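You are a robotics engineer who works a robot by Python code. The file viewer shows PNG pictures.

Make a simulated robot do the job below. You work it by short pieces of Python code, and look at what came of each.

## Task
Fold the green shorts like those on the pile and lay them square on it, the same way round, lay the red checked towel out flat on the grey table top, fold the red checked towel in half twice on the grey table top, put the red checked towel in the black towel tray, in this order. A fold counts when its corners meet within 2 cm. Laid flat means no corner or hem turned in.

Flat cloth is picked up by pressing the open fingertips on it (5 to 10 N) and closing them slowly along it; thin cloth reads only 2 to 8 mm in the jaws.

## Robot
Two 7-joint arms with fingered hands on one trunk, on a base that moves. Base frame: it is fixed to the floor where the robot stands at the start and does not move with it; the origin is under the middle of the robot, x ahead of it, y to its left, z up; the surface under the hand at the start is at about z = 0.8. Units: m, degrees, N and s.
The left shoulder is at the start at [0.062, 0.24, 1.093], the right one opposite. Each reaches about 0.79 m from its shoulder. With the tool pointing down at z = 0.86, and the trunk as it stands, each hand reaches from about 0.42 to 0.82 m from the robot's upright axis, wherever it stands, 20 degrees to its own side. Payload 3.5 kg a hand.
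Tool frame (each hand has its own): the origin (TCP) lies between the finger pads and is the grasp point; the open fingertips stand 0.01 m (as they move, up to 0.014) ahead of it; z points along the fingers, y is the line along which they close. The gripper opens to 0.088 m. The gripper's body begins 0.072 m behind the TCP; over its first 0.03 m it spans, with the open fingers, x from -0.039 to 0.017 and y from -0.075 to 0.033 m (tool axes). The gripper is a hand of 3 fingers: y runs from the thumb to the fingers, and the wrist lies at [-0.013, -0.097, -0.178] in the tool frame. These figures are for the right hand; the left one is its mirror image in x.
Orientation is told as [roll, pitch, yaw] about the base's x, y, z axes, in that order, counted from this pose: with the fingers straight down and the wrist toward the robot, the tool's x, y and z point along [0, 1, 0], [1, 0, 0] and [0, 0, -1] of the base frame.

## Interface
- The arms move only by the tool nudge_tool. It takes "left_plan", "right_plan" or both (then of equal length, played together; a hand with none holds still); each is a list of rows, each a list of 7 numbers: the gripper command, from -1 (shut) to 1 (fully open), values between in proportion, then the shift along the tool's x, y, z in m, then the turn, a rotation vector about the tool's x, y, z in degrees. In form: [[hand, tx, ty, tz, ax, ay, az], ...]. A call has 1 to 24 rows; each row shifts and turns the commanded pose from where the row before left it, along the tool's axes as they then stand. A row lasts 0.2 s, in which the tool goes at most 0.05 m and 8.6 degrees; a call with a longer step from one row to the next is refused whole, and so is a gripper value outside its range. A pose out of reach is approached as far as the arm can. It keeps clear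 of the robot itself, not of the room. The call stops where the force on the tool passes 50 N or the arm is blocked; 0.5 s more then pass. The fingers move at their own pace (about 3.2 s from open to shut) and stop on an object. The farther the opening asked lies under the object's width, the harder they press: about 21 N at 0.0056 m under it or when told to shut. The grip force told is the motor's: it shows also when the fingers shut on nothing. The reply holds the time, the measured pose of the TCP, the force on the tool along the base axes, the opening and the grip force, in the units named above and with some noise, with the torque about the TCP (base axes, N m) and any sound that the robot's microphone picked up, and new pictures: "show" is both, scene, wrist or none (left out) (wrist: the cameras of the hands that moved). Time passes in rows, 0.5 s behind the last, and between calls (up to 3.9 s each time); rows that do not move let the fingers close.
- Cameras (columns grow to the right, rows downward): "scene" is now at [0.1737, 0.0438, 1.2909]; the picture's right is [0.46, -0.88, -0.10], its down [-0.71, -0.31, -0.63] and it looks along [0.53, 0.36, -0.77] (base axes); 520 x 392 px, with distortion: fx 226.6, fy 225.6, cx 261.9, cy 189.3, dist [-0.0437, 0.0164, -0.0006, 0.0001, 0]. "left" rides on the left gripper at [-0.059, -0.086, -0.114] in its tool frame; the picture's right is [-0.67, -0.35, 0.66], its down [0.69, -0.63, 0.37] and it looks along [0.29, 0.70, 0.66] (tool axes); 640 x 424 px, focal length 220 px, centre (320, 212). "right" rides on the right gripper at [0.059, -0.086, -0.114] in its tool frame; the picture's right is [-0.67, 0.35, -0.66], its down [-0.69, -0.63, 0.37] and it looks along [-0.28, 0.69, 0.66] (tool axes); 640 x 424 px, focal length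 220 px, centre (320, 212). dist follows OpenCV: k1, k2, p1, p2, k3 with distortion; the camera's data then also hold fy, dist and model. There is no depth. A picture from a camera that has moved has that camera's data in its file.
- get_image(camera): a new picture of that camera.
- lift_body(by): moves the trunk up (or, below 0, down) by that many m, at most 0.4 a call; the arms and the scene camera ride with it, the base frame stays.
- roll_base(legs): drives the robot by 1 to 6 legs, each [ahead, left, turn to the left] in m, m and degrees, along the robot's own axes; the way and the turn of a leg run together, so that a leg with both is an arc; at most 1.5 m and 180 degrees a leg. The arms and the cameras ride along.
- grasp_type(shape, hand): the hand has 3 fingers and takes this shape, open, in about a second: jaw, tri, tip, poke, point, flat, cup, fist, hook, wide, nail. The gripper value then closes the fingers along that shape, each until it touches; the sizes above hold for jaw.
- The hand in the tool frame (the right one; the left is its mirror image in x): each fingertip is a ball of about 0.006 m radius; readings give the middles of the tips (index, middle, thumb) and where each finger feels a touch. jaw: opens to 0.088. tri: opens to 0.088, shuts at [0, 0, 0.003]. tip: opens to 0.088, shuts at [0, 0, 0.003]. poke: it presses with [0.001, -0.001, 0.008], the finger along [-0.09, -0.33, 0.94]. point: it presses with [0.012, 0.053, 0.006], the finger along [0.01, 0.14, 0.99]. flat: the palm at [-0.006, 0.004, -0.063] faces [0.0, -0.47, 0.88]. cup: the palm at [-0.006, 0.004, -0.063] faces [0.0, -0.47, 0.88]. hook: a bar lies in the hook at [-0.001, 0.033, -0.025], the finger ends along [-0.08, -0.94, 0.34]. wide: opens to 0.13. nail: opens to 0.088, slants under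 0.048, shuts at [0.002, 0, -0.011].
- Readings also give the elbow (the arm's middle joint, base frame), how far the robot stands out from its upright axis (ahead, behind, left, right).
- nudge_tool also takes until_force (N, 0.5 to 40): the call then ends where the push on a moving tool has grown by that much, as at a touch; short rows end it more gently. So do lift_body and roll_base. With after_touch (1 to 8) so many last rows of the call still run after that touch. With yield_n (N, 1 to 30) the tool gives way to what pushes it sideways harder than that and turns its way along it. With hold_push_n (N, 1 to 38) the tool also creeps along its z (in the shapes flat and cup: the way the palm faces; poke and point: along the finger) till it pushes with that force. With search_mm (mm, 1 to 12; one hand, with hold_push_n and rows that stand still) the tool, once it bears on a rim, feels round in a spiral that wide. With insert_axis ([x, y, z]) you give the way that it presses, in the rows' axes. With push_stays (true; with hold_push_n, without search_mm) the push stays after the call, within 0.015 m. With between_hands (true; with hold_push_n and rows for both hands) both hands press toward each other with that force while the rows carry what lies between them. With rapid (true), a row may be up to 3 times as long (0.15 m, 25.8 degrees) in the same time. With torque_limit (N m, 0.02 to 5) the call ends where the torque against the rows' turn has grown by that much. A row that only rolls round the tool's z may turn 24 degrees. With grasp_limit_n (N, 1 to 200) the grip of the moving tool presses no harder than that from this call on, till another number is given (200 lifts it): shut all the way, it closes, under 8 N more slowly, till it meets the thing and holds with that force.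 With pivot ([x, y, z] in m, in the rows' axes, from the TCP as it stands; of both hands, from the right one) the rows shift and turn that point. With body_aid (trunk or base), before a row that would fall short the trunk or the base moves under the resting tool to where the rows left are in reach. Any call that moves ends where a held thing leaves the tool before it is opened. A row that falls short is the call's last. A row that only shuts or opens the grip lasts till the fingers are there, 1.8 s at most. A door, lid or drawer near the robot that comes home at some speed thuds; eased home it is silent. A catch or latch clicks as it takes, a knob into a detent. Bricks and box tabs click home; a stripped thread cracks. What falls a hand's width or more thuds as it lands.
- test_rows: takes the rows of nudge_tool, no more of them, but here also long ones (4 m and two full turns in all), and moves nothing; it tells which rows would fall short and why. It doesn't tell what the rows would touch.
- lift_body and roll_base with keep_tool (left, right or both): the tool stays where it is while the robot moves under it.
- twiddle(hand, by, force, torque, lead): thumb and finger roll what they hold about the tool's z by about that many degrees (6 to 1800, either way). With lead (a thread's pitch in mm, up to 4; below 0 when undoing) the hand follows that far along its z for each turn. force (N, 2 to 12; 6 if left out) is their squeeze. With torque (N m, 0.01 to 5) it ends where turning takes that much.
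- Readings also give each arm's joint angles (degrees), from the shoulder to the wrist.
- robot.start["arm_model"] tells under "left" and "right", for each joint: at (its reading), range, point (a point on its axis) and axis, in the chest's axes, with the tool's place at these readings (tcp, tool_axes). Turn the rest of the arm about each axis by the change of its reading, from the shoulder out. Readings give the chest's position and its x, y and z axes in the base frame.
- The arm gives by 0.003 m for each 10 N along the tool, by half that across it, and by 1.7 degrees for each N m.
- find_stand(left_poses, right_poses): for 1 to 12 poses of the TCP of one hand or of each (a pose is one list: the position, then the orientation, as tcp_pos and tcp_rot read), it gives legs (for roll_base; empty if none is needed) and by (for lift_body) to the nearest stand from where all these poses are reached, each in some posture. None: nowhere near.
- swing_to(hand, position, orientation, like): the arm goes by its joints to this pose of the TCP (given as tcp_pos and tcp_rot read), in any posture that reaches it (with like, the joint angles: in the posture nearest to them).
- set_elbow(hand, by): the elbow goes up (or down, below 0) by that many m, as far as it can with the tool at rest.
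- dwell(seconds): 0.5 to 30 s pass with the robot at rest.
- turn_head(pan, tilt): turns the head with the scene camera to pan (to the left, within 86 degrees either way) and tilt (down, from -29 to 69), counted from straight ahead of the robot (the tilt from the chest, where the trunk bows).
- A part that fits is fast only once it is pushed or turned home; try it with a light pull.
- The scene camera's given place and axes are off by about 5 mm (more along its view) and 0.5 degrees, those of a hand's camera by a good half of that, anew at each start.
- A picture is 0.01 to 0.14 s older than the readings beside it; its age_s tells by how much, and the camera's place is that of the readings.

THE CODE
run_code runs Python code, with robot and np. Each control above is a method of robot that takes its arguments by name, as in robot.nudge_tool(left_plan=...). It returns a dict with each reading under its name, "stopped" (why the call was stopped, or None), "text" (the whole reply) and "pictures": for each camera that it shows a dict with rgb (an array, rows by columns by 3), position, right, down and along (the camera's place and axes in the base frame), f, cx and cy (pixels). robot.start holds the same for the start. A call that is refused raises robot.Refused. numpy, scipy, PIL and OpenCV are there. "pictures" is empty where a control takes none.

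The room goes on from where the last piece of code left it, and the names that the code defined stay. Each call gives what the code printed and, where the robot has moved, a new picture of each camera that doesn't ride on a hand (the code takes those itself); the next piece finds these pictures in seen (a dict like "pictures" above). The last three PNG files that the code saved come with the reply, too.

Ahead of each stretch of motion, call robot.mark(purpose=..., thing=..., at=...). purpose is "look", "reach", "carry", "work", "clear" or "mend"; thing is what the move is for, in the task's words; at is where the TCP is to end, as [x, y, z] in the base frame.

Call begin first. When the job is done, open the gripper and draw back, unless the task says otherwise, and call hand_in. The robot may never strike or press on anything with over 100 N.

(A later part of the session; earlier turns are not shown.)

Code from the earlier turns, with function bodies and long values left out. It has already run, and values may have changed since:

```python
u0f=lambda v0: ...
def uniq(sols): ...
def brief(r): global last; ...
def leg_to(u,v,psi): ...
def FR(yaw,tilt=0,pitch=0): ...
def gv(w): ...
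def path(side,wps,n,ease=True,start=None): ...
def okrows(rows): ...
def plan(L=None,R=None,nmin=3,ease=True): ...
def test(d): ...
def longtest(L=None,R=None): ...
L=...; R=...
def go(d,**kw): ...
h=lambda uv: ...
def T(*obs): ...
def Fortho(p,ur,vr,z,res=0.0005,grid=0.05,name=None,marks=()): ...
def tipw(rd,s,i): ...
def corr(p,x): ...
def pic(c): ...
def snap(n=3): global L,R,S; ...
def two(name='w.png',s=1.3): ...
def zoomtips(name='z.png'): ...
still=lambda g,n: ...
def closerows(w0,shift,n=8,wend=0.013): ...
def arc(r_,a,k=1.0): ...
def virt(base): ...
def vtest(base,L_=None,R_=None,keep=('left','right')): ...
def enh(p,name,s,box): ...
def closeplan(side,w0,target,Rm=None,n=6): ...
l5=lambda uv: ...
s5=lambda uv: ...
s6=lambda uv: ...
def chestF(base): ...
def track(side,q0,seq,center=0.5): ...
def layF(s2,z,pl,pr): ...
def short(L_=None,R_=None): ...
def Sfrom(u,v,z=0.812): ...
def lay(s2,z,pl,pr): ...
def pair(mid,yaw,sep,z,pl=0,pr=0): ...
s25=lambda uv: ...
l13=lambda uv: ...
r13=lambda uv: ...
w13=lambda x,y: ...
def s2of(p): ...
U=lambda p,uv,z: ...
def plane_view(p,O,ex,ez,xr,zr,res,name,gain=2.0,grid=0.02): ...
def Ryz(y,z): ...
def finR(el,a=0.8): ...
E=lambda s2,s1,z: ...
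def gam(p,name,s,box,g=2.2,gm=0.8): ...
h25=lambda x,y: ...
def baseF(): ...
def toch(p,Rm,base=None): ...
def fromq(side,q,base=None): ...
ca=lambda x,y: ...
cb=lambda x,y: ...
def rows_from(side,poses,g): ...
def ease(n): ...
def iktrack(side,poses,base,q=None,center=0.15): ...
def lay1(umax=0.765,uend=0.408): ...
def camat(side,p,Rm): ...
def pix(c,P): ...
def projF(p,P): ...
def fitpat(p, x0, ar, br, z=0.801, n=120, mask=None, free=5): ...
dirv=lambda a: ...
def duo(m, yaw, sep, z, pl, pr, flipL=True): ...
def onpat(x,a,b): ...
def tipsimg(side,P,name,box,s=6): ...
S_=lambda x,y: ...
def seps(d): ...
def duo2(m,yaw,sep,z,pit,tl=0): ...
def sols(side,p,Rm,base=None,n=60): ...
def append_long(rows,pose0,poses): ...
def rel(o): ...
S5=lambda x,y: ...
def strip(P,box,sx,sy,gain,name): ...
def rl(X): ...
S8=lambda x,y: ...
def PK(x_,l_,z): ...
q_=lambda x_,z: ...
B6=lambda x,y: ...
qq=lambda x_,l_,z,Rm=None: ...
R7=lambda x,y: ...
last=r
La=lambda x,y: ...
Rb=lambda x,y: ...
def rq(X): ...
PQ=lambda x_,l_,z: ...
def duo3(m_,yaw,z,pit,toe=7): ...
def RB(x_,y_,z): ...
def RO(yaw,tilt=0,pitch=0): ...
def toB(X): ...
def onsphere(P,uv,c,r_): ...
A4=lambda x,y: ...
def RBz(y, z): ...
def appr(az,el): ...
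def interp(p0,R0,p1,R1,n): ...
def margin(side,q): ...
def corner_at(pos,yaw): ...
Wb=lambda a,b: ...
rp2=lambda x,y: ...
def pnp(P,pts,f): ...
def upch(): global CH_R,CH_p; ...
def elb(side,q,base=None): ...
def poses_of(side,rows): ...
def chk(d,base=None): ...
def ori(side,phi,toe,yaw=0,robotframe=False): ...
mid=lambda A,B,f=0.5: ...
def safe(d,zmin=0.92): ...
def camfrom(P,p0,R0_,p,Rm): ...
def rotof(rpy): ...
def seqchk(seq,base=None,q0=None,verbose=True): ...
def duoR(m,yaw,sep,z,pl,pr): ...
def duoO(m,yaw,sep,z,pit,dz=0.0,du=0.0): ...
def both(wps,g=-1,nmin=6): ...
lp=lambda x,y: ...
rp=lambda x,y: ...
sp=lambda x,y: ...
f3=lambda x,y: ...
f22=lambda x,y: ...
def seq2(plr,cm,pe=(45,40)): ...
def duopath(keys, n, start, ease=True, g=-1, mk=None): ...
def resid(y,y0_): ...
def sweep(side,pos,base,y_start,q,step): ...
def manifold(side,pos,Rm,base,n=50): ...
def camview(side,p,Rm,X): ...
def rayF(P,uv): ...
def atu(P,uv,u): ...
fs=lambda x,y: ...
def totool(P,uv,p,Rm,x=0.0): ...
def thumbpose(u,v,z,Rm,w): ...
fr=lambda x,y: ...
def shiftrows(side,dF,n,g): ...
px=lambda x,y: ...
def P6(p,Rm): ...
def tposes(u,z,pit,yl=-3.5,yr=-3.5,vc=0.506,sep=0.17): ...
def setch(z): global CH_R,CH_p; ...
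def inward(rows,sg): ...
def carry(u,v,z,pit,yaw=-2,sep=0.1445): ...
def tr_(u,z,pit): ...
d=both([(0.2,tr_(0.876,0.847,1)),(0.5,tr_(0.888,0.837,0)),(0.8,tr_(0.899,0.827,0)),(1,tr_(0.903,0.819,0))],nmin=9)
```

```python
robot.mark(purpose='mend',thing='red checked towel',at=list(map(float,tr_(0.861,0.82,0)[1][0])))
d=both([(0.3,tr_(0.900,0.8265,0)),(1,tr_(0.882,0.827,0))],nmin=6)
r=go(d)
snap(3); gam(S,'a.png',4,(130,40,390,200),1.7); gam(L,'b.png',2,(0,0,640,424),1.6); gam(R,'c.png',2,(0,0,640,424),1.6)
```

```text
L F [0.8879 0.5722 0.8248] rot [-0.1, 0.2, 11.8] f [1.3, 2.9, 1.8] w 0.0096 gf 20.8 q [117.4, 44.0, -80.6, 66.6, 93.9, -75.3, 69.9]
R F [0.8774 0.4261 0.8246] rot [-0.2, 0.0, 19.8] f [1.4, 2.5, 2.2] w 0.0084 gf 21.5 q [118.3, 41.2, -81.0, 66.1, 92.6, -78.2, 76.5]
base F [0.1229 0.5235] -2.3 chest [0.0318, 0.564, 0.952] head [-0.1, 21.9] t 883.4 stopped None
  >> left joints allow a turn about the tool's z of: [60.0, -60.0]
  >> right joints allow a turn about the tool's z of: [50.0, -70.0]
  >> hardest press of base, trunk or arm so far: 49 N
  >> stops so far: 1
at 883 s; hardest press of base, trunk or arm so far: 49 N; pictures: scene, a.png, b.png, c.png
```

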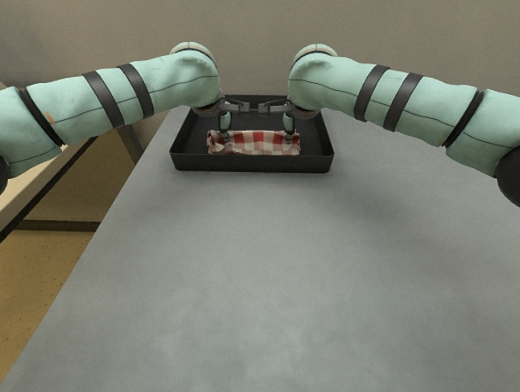

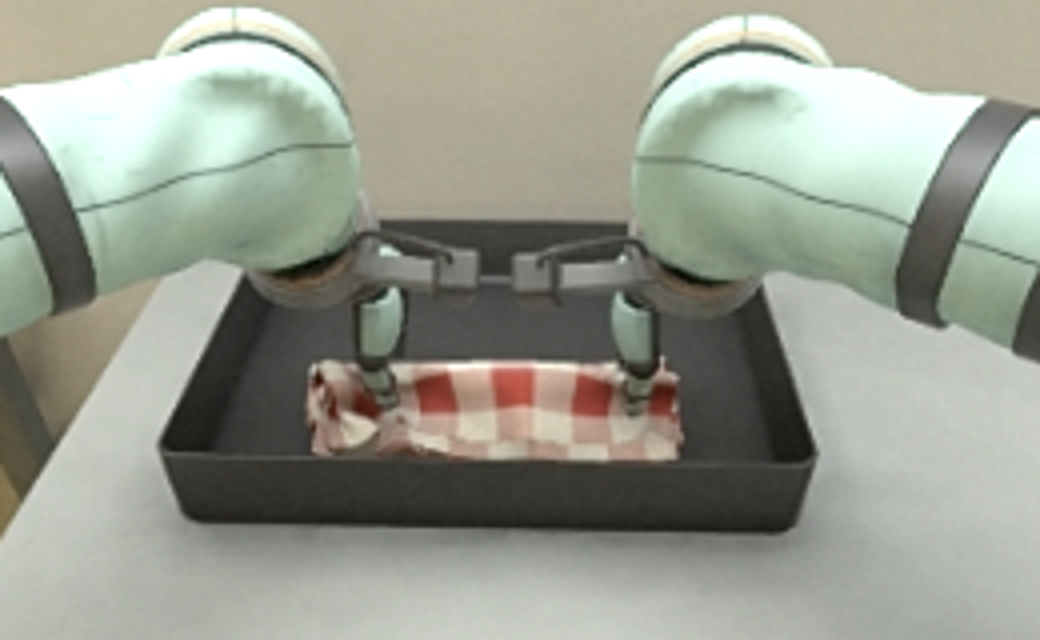

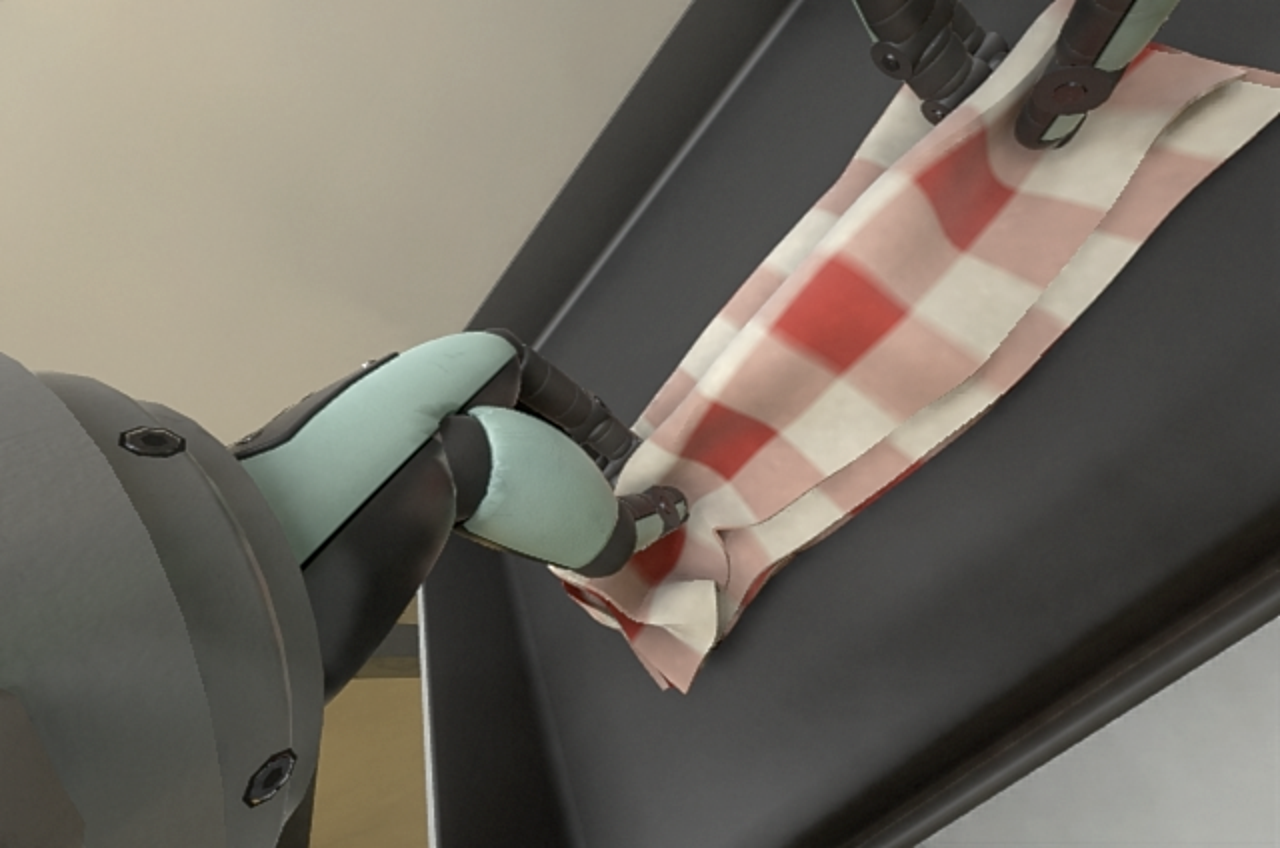

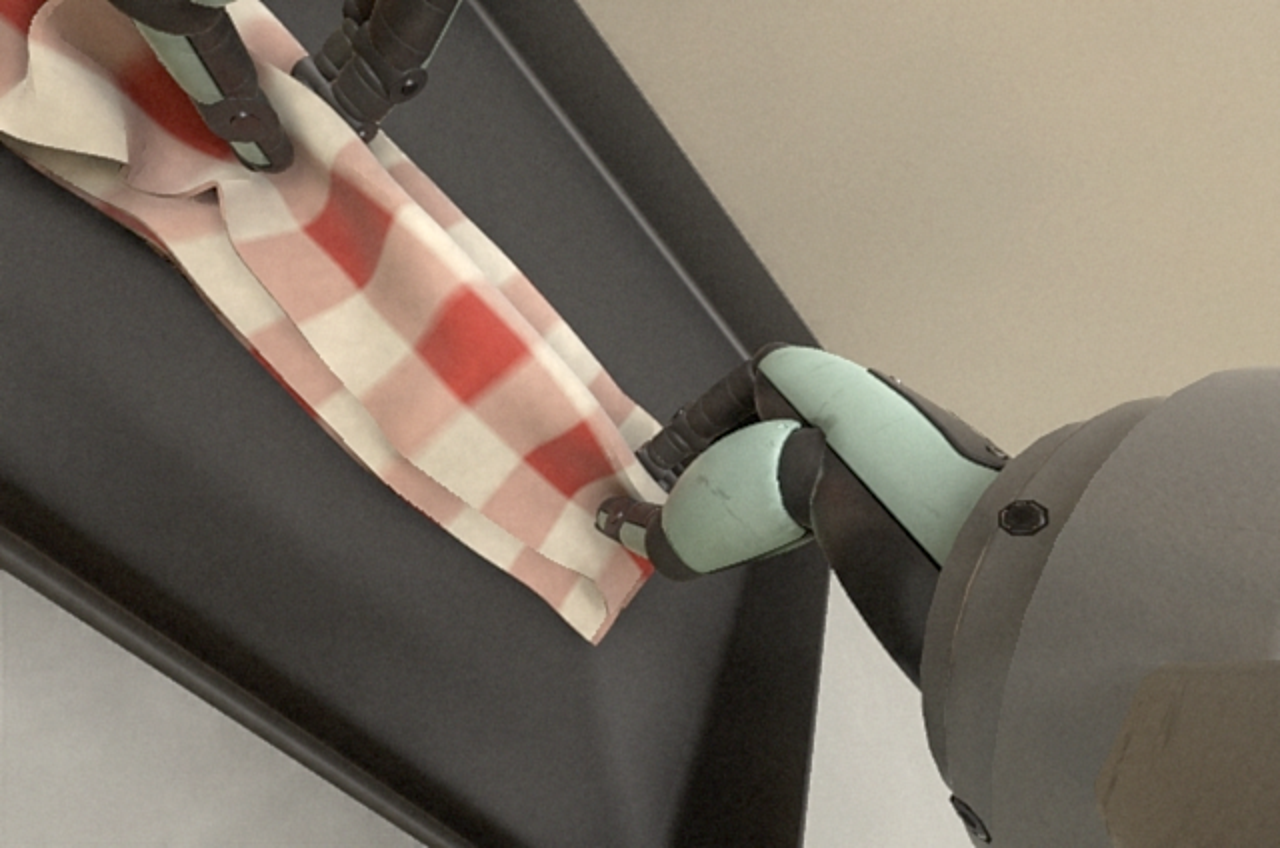

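```python
d=both([(0.5,tr_(0.932,0.8262,6)),(0.66,tr_(0.932,0.840,5)),(1,tr_(0.895,0.840,0))],nmin=16)
if safe(d,0.92):
    r=go(d)
    snap(3); gam(S,'a.png',4,(130,40,390,200),1.7); gam(L,'b.png',2,(0,0,640,424),1.6); gam(R,'c.png',2,(0,0,640,424),1.6)
```

```text
left 16 ikerr 0.0 margin 47.0 elbow z over table 0.971 min 0.971 end q [112, 40, -65, 60, 88, -84, 66]
right 16 ikerr 0.0 margin 45.0 elbow z over table 0.971 min 0.971 end q [113, 36, -66, 59, 87, -86, 72]
SAFE
L F [0.9004 0.5712 0.8385] rot [0.0, -0.1, 11.9] f [0.3, 0.7, 0.1] w 0.0096 gf 20.9 q [117.7, 41.9, -77.8, 61.4, 94.5, -76.9, 66.6]
R F [0.8902 0.4262 0.839 ] rot [0.3, 0.1, 20.1] f [0.5, 0.5, -2.8] w 0.0082 gf 20.7 q [118.5, 39.2, -77.9, 60.4, 93.7, -79.4, 72.0]
base F [0.1229 0.5234] -2.3 chest [0.0328, 0.5644, 0.9518] head [-0.1, 21.9] t 887.2 stopped None
  >> left joints allow a turn about the tool's z of: [50.0, -40.0]
  >> right joints allow a turn about the tool's z of: [50.0, -60.0]
  >> hardest press of base, trunk or arm so far: 49 N
  >> stops so far: 1
at 887 s; hardest press of base, trunk or arm so far: 49 N; pictures: scene, a.png, b.png, c.png
```

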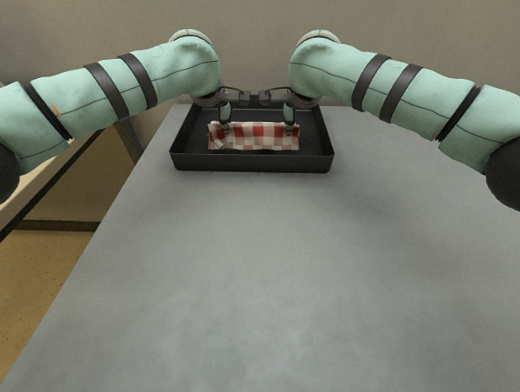

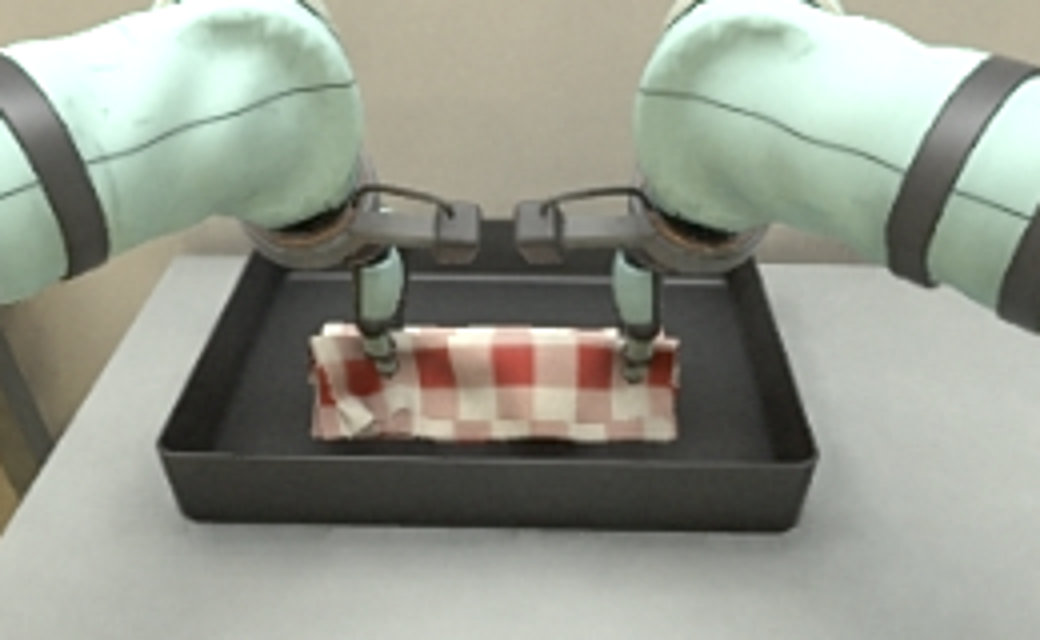

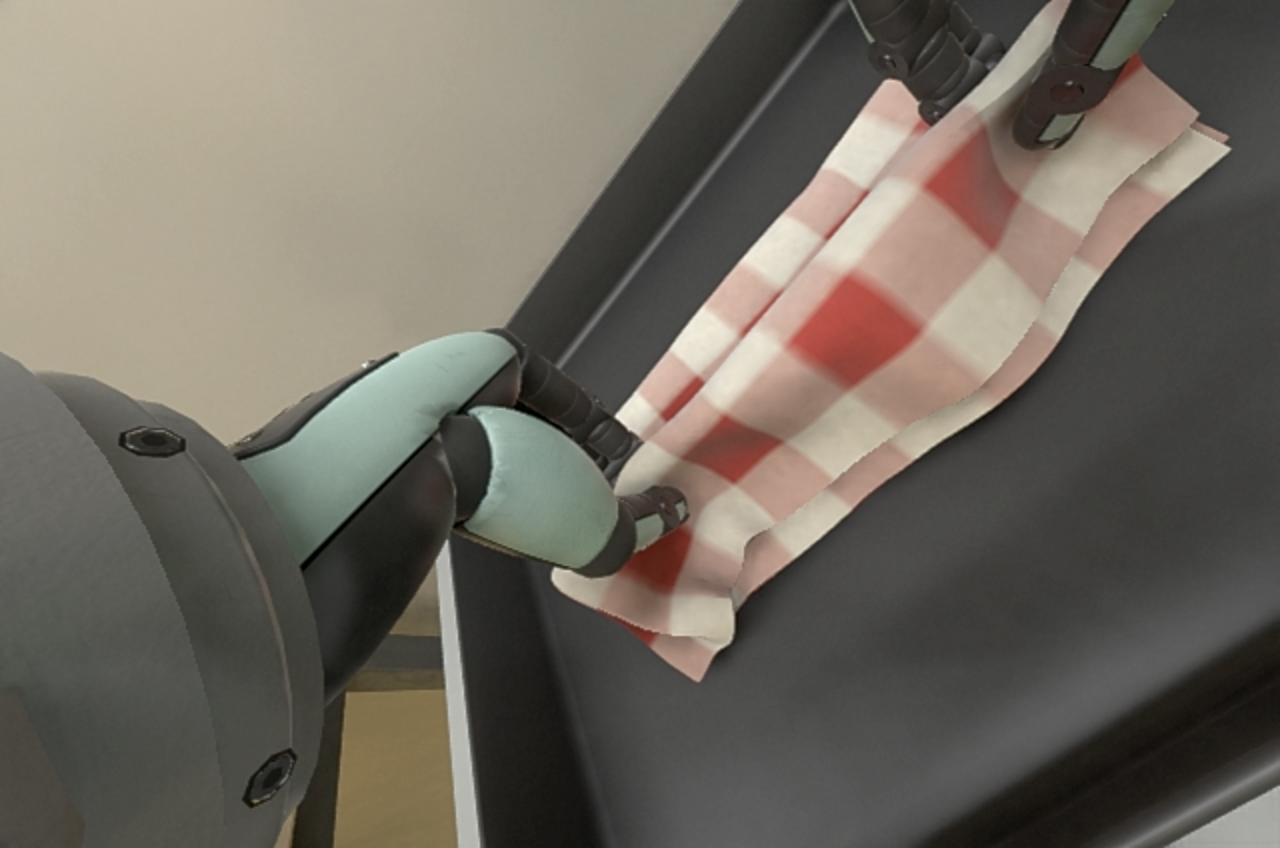

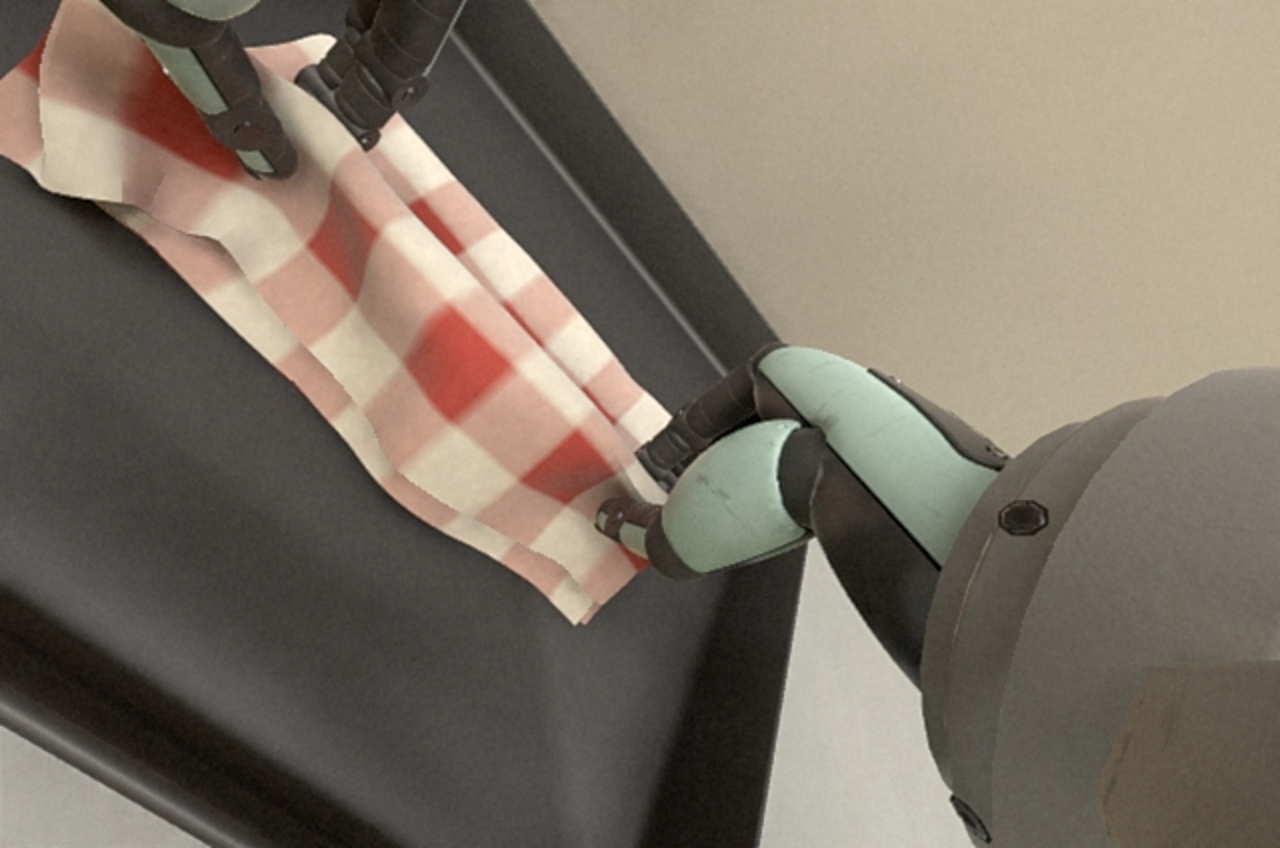

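```python
print('T2 corner',T((L,(615.5,75)),(R,(288.5,312.5))),'B2',T((L,(614,67.5)),(R,(293,311))),'T1',T((L,(599.5,57)),(R,(299,303))))
for z in (0.810,0.818): print('loop',z,U(L,(445,39),z),U(L,(370,132),z),U(R,(165,18),z),U(R,(272,138),z))
print('loop corner L',T((R,(165,18)),(S,(130+325/4,40+324/4))))
gam(L,'a.png',10,(560,20,640,110),1.6); gam(R,'b.png',10,(250,260,340,330),1.6)
```

```text
T2 corner (array([0.8627, 0.4005, 0.8012]), [0.0001, 0.0001]) B2 (array([0.8644, 0.3994, 0.8047]), [0.0002, 0.0002]) T1 (array([0.8683, 0.4031, 0.8149]), [0.0008, 0.0008])
loop 0.81 [0.9786 0.3835 0.81  ] [0.9804 0.4799 0.81  ] [0.9866 0.6326 0.81  ] [0.9814 0.5061 0.81  ]
loop 0.818 [0.969  0.3916 0.818 ] [0.9706 0.4825 0.818 ] [0.9767 0.6246 0.818 ] [0.9717 0.5049 0.818 ]
loop corner L (array([0.9663, 0.6164, 0.8257]), [0.0005, 0.0005])
at 887 s; hardest press of base, trunk or arm so far: 49 N; pictures: a.png, b.png
```

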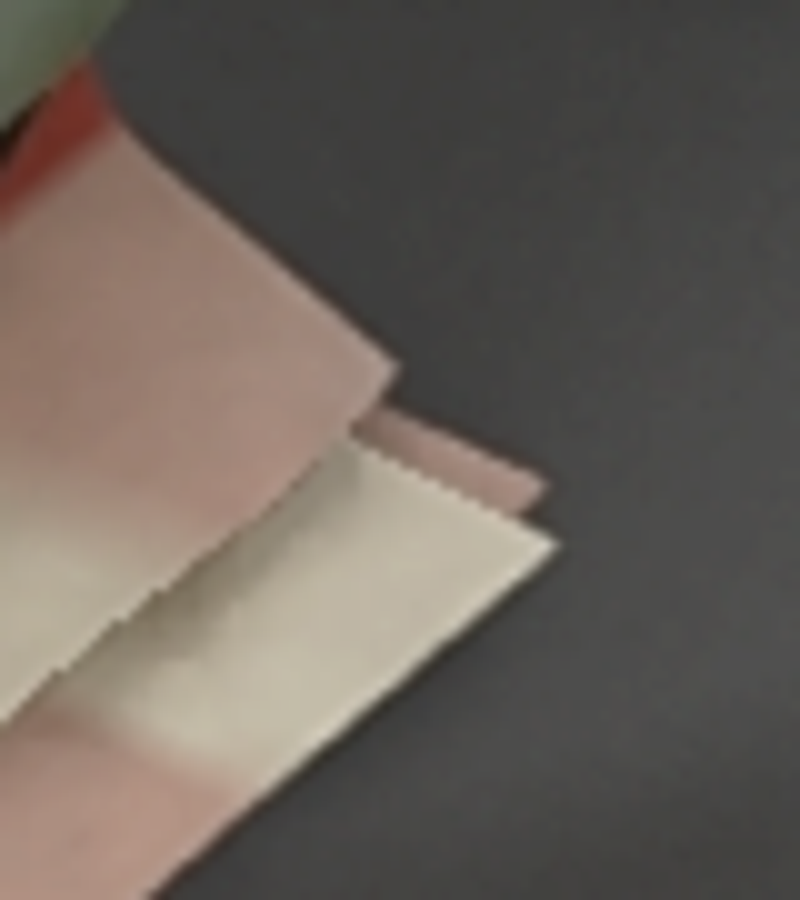

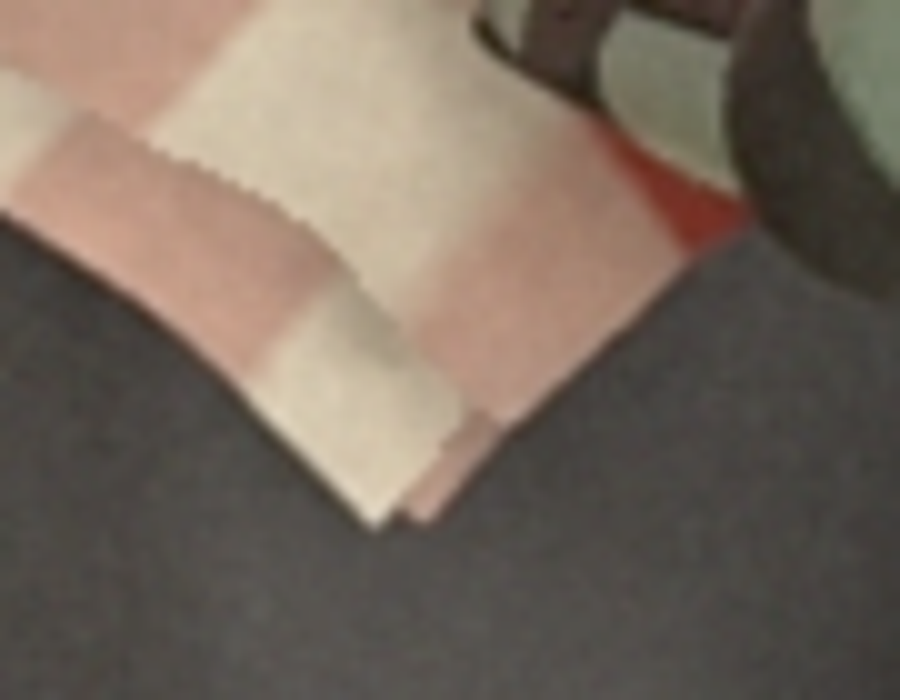

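```python
d=both([(0.3,tr_(0.899,0.830,0)),(0.5,tr_(0.897,0.825,0)),(0.85,tr_(0.881,0.823,0)),(1,tr_(0.879,0.818,0))],nmin=10)
robot.mark(purpose='carry',thing='red checked towel',at=list(map(float,tr_(0.879,0.816,0)[1][0])))
r=go(d)
snap(3); gam(S,'a.png',4,(130,40,390,200),1.7); gam(L,'b.png',2,(0,0,640,424),1.6); gam(R,'c.png',2,(0,0,640,424),1.6)
```

```text
L F [0.8838 0.5716 0.8193] rot [0.0, -0.1, 11.9] f [1.1, 2.8, 1.2] w 0.0096 gf 20.8 q [115.9, 44.6, -78.8, 68.9, 91.6, -76.3, 71.9]
R F [0.8737 0.4271 0.8189] rot [-0.2, 0.2, 19.6] f [0.9, -0.8, -0.1] w 0.0082 gf 21.5 q [117.8, 41.7, -81.0, 67.8, 92.0, -78.5, 77.9]
base F [0.1229 0.5235] -2.3 chest [0.0325, 0.5643, 0.9517] head [-0.1, 21.9] t 889.6 stopped None
  >> left joints allow a turn about the tool's z of: [60.0, -60.0]
  >> right joints allow a turn about the tool's z of: [60.0, -70.0]
  >> hardest press of base, trunk or arm so far: 49 N
  >> stops so far: 1
at 890 s; hardest press of base, trunk or arm so far: 49 N; pictures: scene, a.png, b.png, c.png
```

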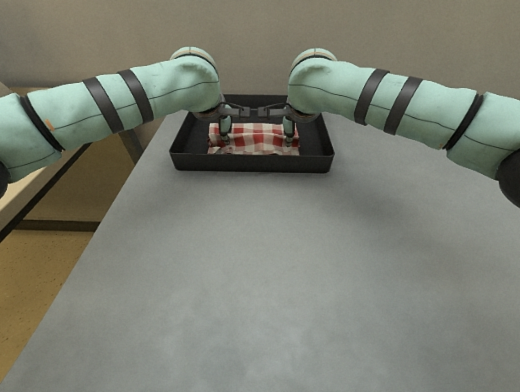

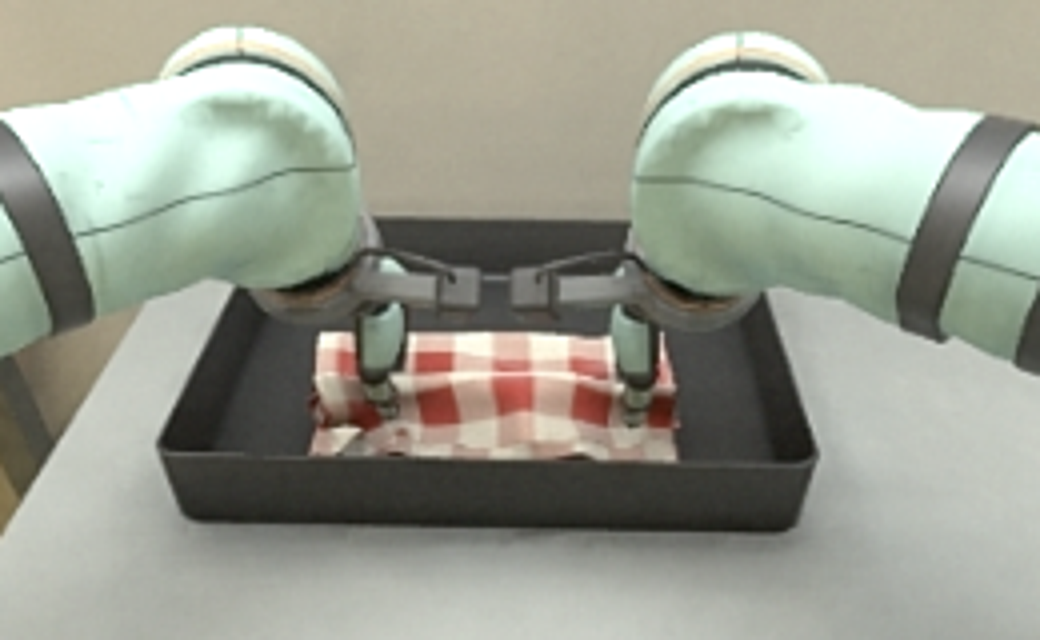

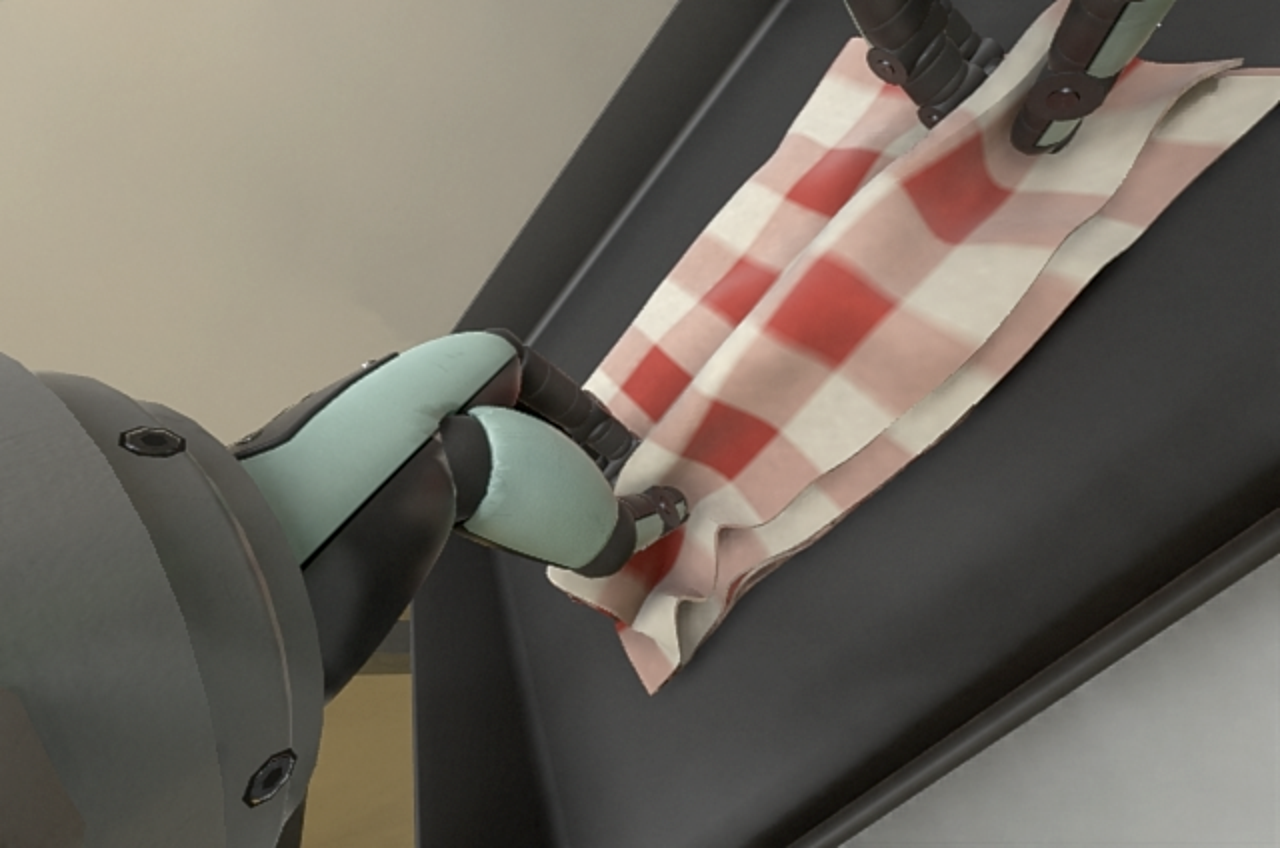

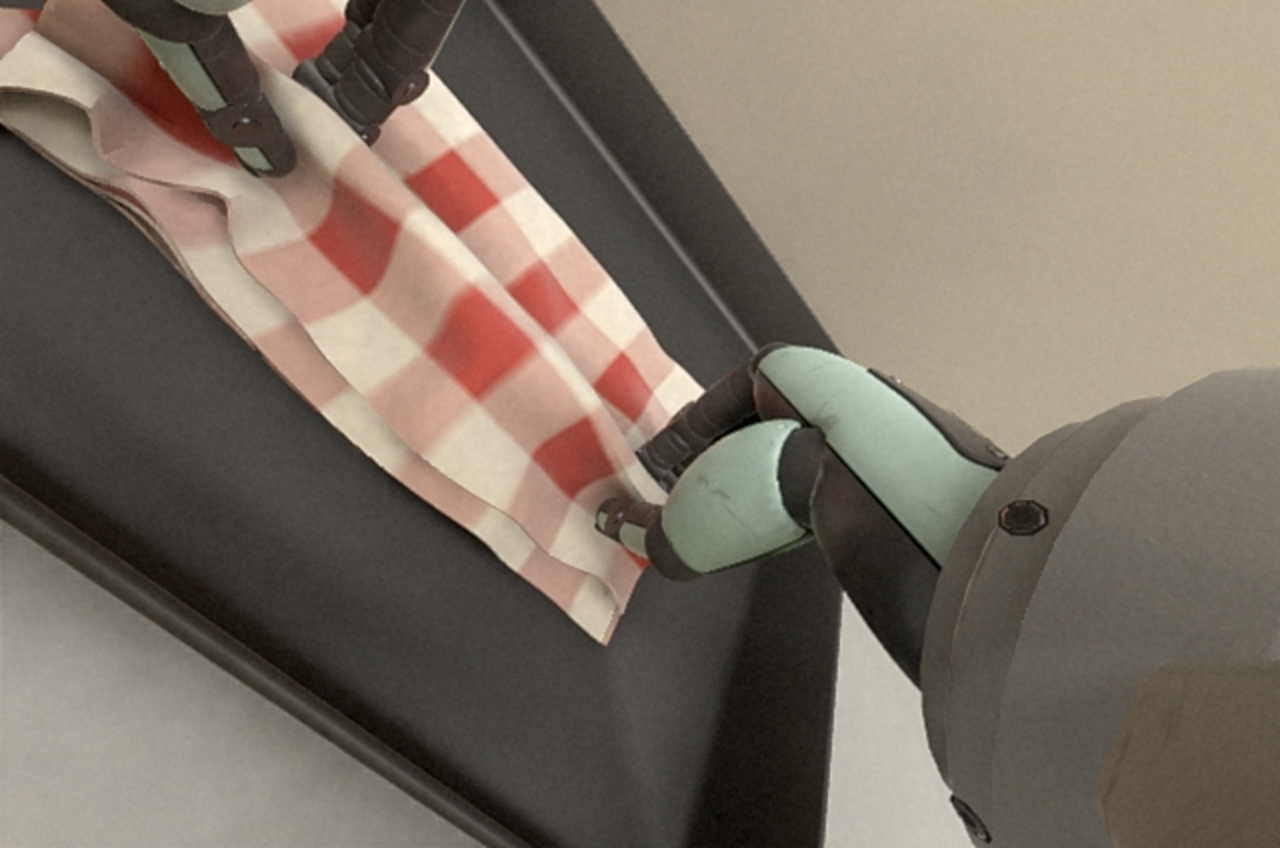

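```python
def openrows(wa,wb,shift,n,sg): return [[gv(wa+(wb-wa)*(i+1)/n),sg*0.0015/n,shift*(wb-wa)/2/n,0,0,0,0] for i in range(n)]
robot.mark(purpose='carry',thing='red checked towel',at=list(map(float,tr_(0.889,0.816,0)[1][0])))
r=go({s+'_plan':still(-1,3)+openrows(0.010,0.046,0.5,9,sg)+still(gv(0.046),2) for s,sg in(('left',1),('right',-1))},hold_push_n=6)
snap(3); print(last['left_fingertips'],last['right_fingertips'])
gam(S,'a.png',4,(130,40,390,200),1.7); gam(L,'b.png',2,(0,0,640,424),1.6); gam(R,'c.png',2,(0,0,640,424),1.6)
```

```text
L F [0.8925 0.5727 0.8185] rot [0.0, -0.1, 11.9] f [-1.7, 3.0, -1.0] w 0.0448 gf 0.0 q [115.6, 43.0, -78.2, 65.1, 91.9, -75.6, 69.0]
R F [0.882  0.4254 0.8172] rot [-0.2, 0.1, 19.7] f [-1.3, -1.3, 6.7] w 0.0472 gf 0.1 q [117.3, 40.2, -80.4, 64.2, 91.8, -77.6, 75.1]
base F [0.1229 0.5235] -2.3 chest [0.0312, 0.5641, 0.9519] head [-0.1, 21.9] t 892.9 stopped None
  >> left_mean force: [-1.73, 2.82, -0.9]
  >> right_mean force: [-1.6, -1.38, 6.53]
  >> left joints allow a turn about the tool's z of: [60.0, -60.0]
  >> right joints allow a turn about the tool's z of: [40.0, -60.0]
  >> hardest press of base, trunk or arm so far: 49 N
  >> stops so far: 1
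[[-0.0053, 0.0288, 0.0026], [0.0096, 0.0286, 0.0034], [0.0012, -0.0305, 0.0021]] [[0.0049, 0.0308, 0.0032], [-0.0088, 0.03, 0.0027], [-0.0002, -0.0305, 0.003]]
at 893 s; hardest press of base, trunk or arm so far: 49 N; pictures: scene, a.png, b.png, c.png
```

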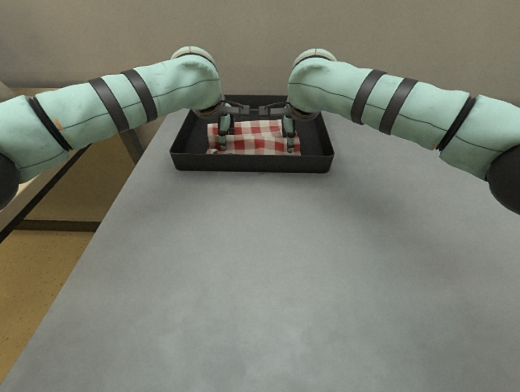

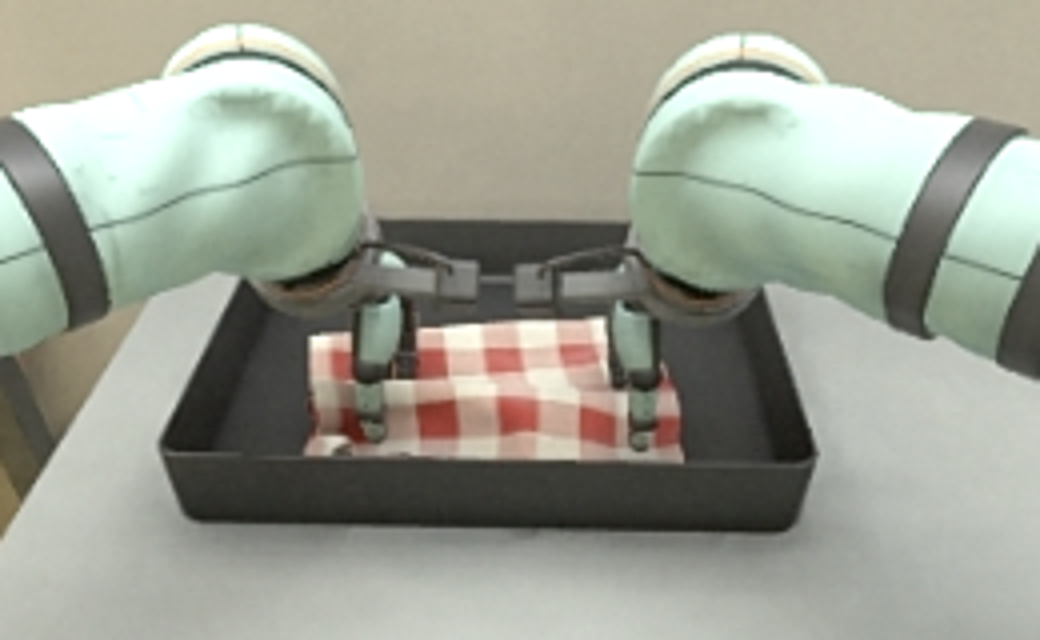

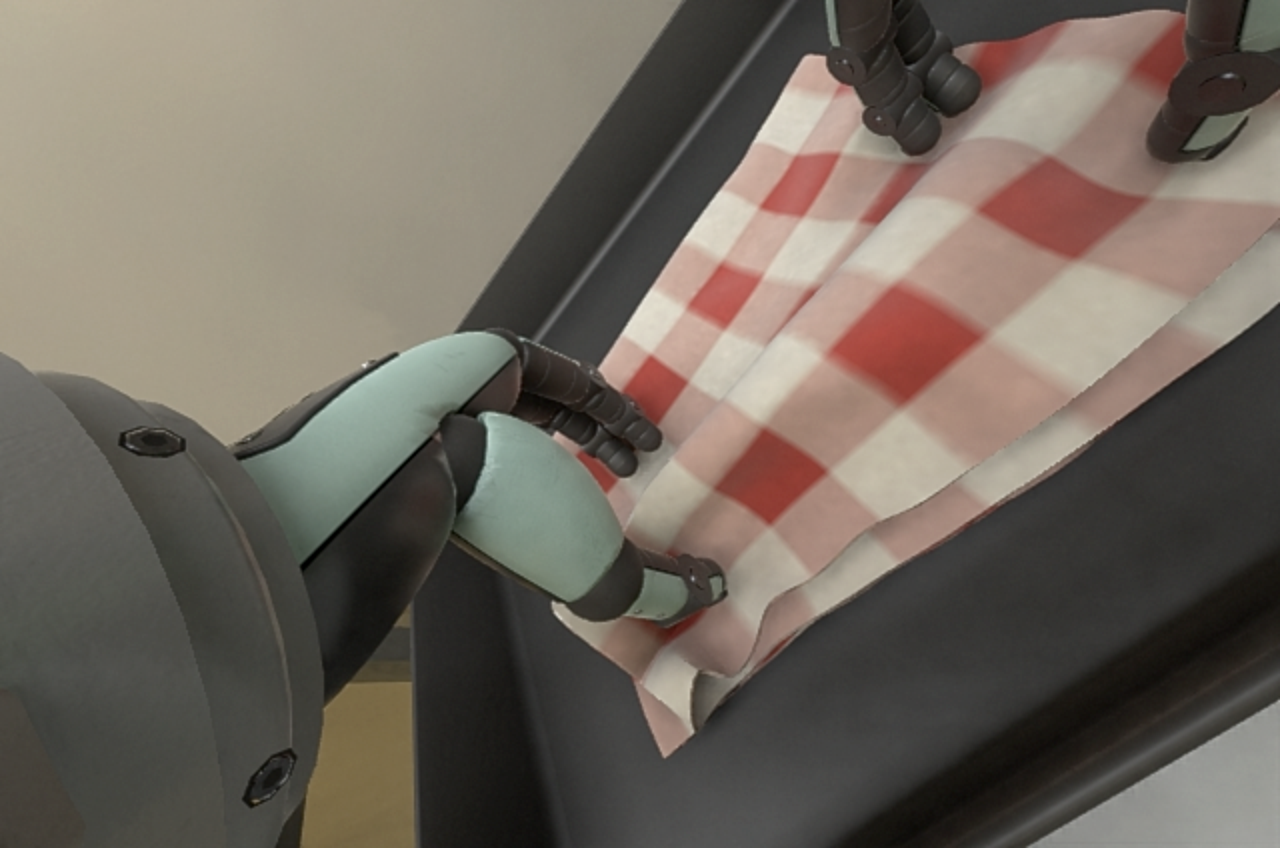

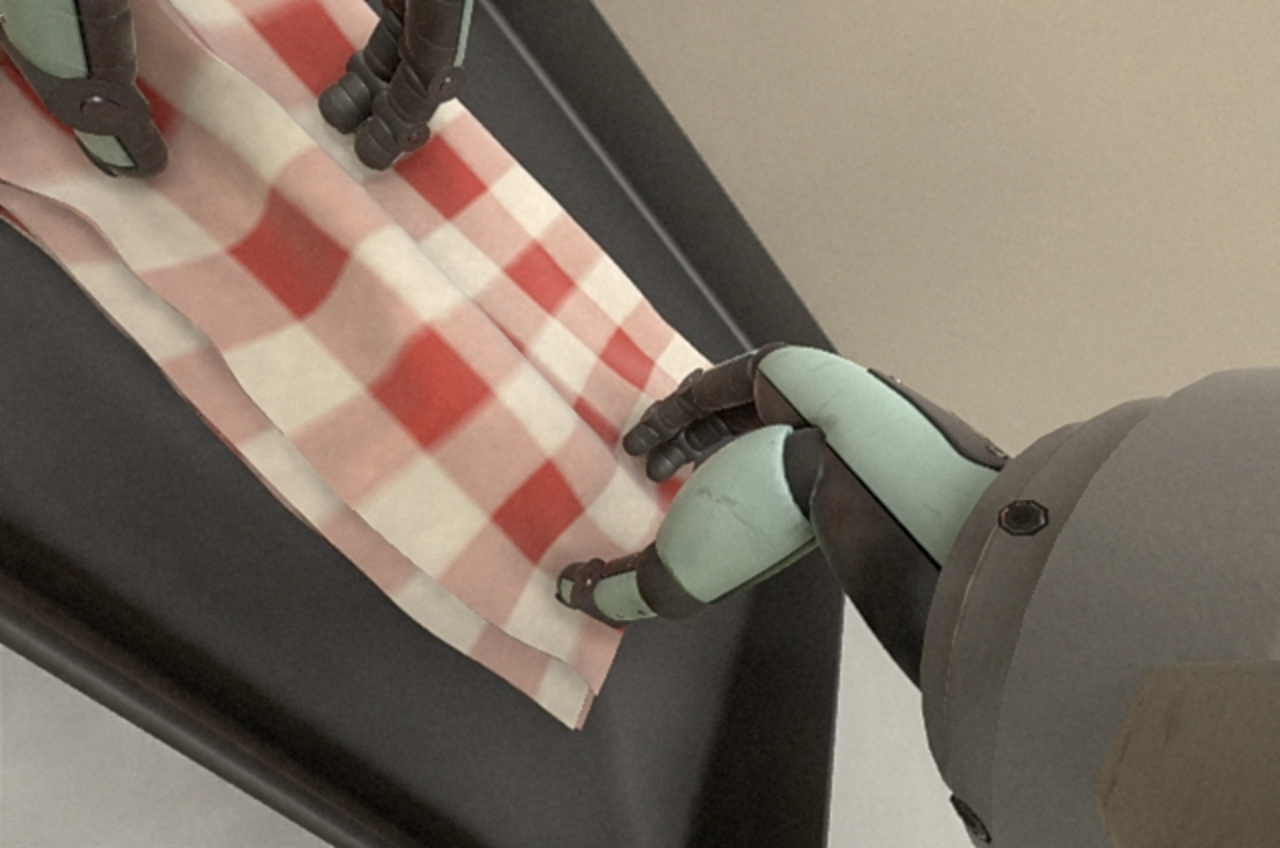

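```python
Fortho(L,(0.79,1.05),(0.36,0.66),0.809,res=0.0003,grid=0.02,name='a.png')
Fortho(R,(0.79,1.05),(0.36,0.66),0.809,res=0.0003,grid=0.02,name='b.png')
for n_,uv,z in (('T2',(288,364.5),0.807),('T1',(298.5,347.5),0.810)): print(n_,U(R,uv,z))
```

```text
T2 [0.8201 0.4003 0.807 ]
T1 [0.8298 0.3999 0.81  ]
at 893 s; hardest press of base, trunk or arm so far: 49 N; pictures: a.png, b.png
```

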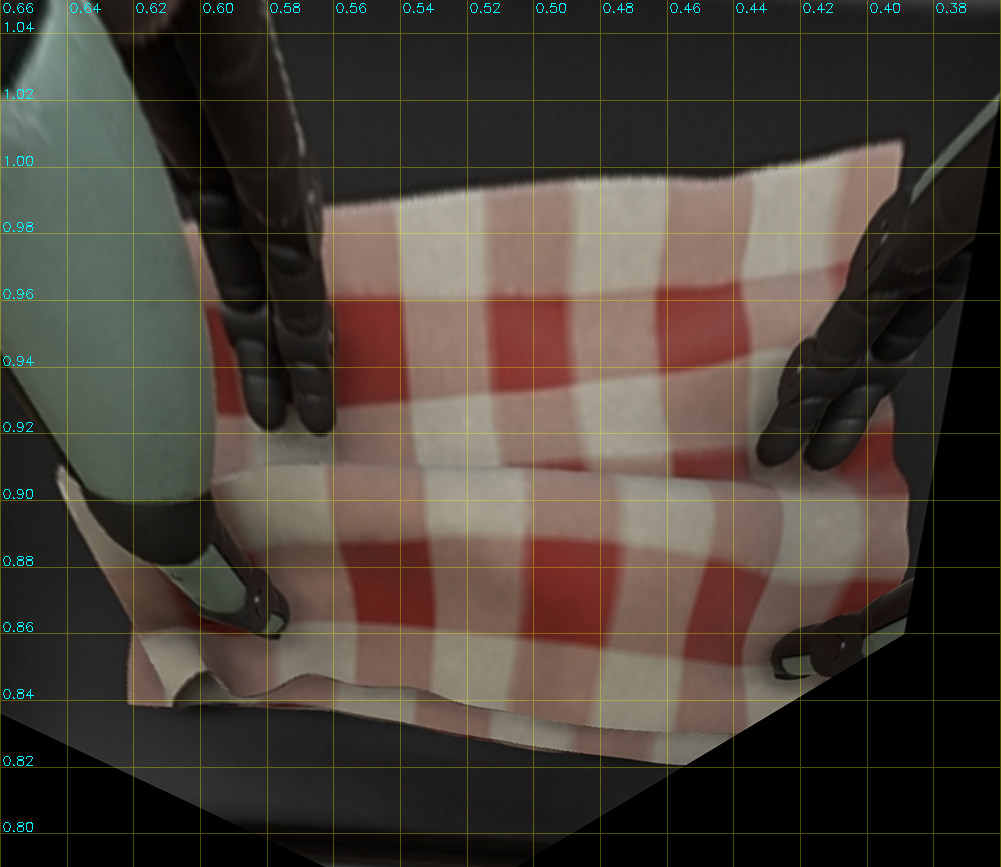

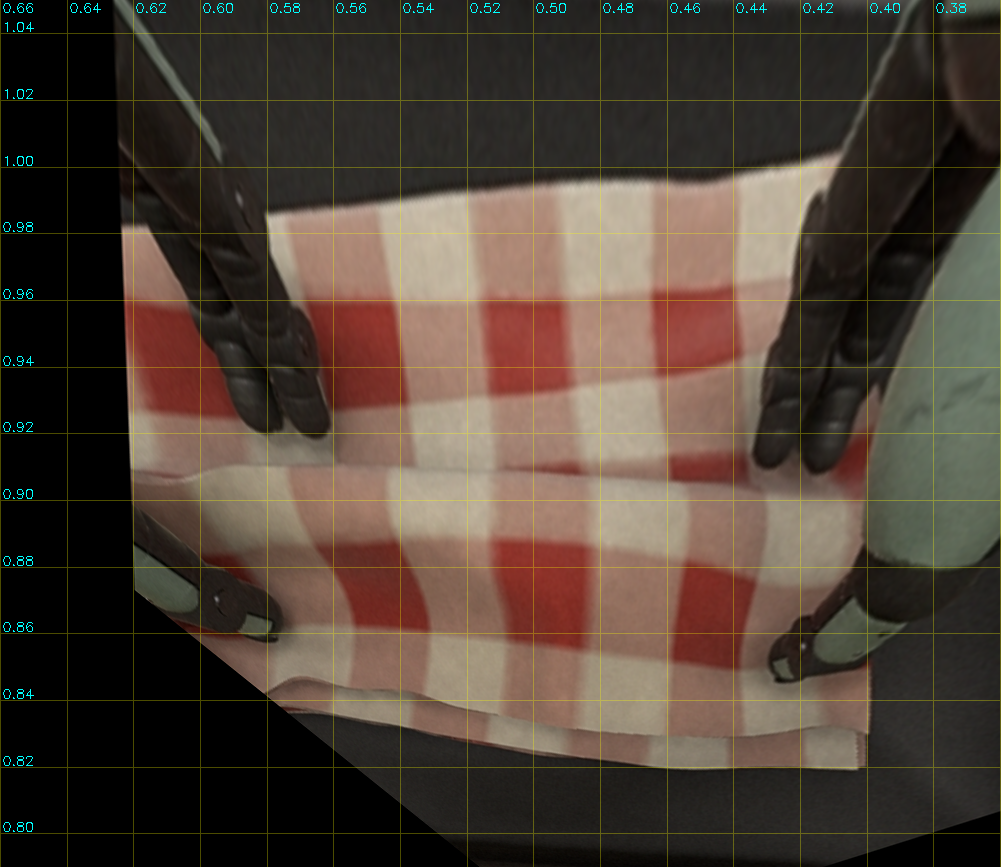

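```python
dl=still(gv(0.046),3)+[[r_[0],0]+r_[2:] for r_ in openrows(0.046,0.077,0.7,8,0)]+still(gv(0.077),2)
dr=still(gv(0.046),7)+openrows(0.046,0.055,0.6,4,0)+still(gv(0.055),2)
r=go({'left_plan':dl,'right_plan':dr},hold_push_n=6)
snap(3); print(last['left_fingertips'],last['right_fingertips'])
Fortho(R,(0.79,1.05),(0.36,0.66),0.809,res=0.0003,grid=0.02,name='a.png')
gam(L,'b.png',2,(0,0,640,424),1.6); gam(R,'c.png',2,(0,0,640,424),1.6)
```

```text
L F [0.9032 0.5707 0.8166] rot [-0.1, -0.4, 11.8] f [-1.0, 0.9, 9.2] w 0.0782 gf 13.4 q [115.1, 40.7, -77.5, 60.3, 91.5, -74.3, 65.9]
R F [0.8844 0.4251 0.8174] rot [-0.1, 0.1, 19.6] f [-1.2, -1.2, 4.6] w 0.0438 gf 5.2 q [117.2, 39.5, -80.2, 62.6, 91.9, -77.3, 74.2]
base F [0.1229 0.5235] -2.3 chest [0.0301, 0.5634, 0.9521] head [-0.1, 21.9] t 896.0 stopped None
  >> left_mean force: [-1.18, 0.63, 7.36]
  >> right_mean force: [-1.49, -1.04, 5.24]
  >> left joints allow a turn about the tool's z of: [50.0, -50.0]
  >> right joints allow a turn about the tool's z of: [50.0, -60.0]
  >> hardest press of base, trunk or arm so far: 49 N
  >> stops so far: 1
[[-0.0032, 0.0376, 0.0044], [0.0094, 0.0422, 0.0028], [0.0002, -0.039, 0.004]] [[0.0054, 0.0257, 0.0042], [-0.0095, 0.0311, 0.0028], [0.0005, -0.0272, 0.0032]]
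at 896 s; hardest press of base, trunk or arm so far: 49 N; pictures: scene, a.png, b.png, c.png
```

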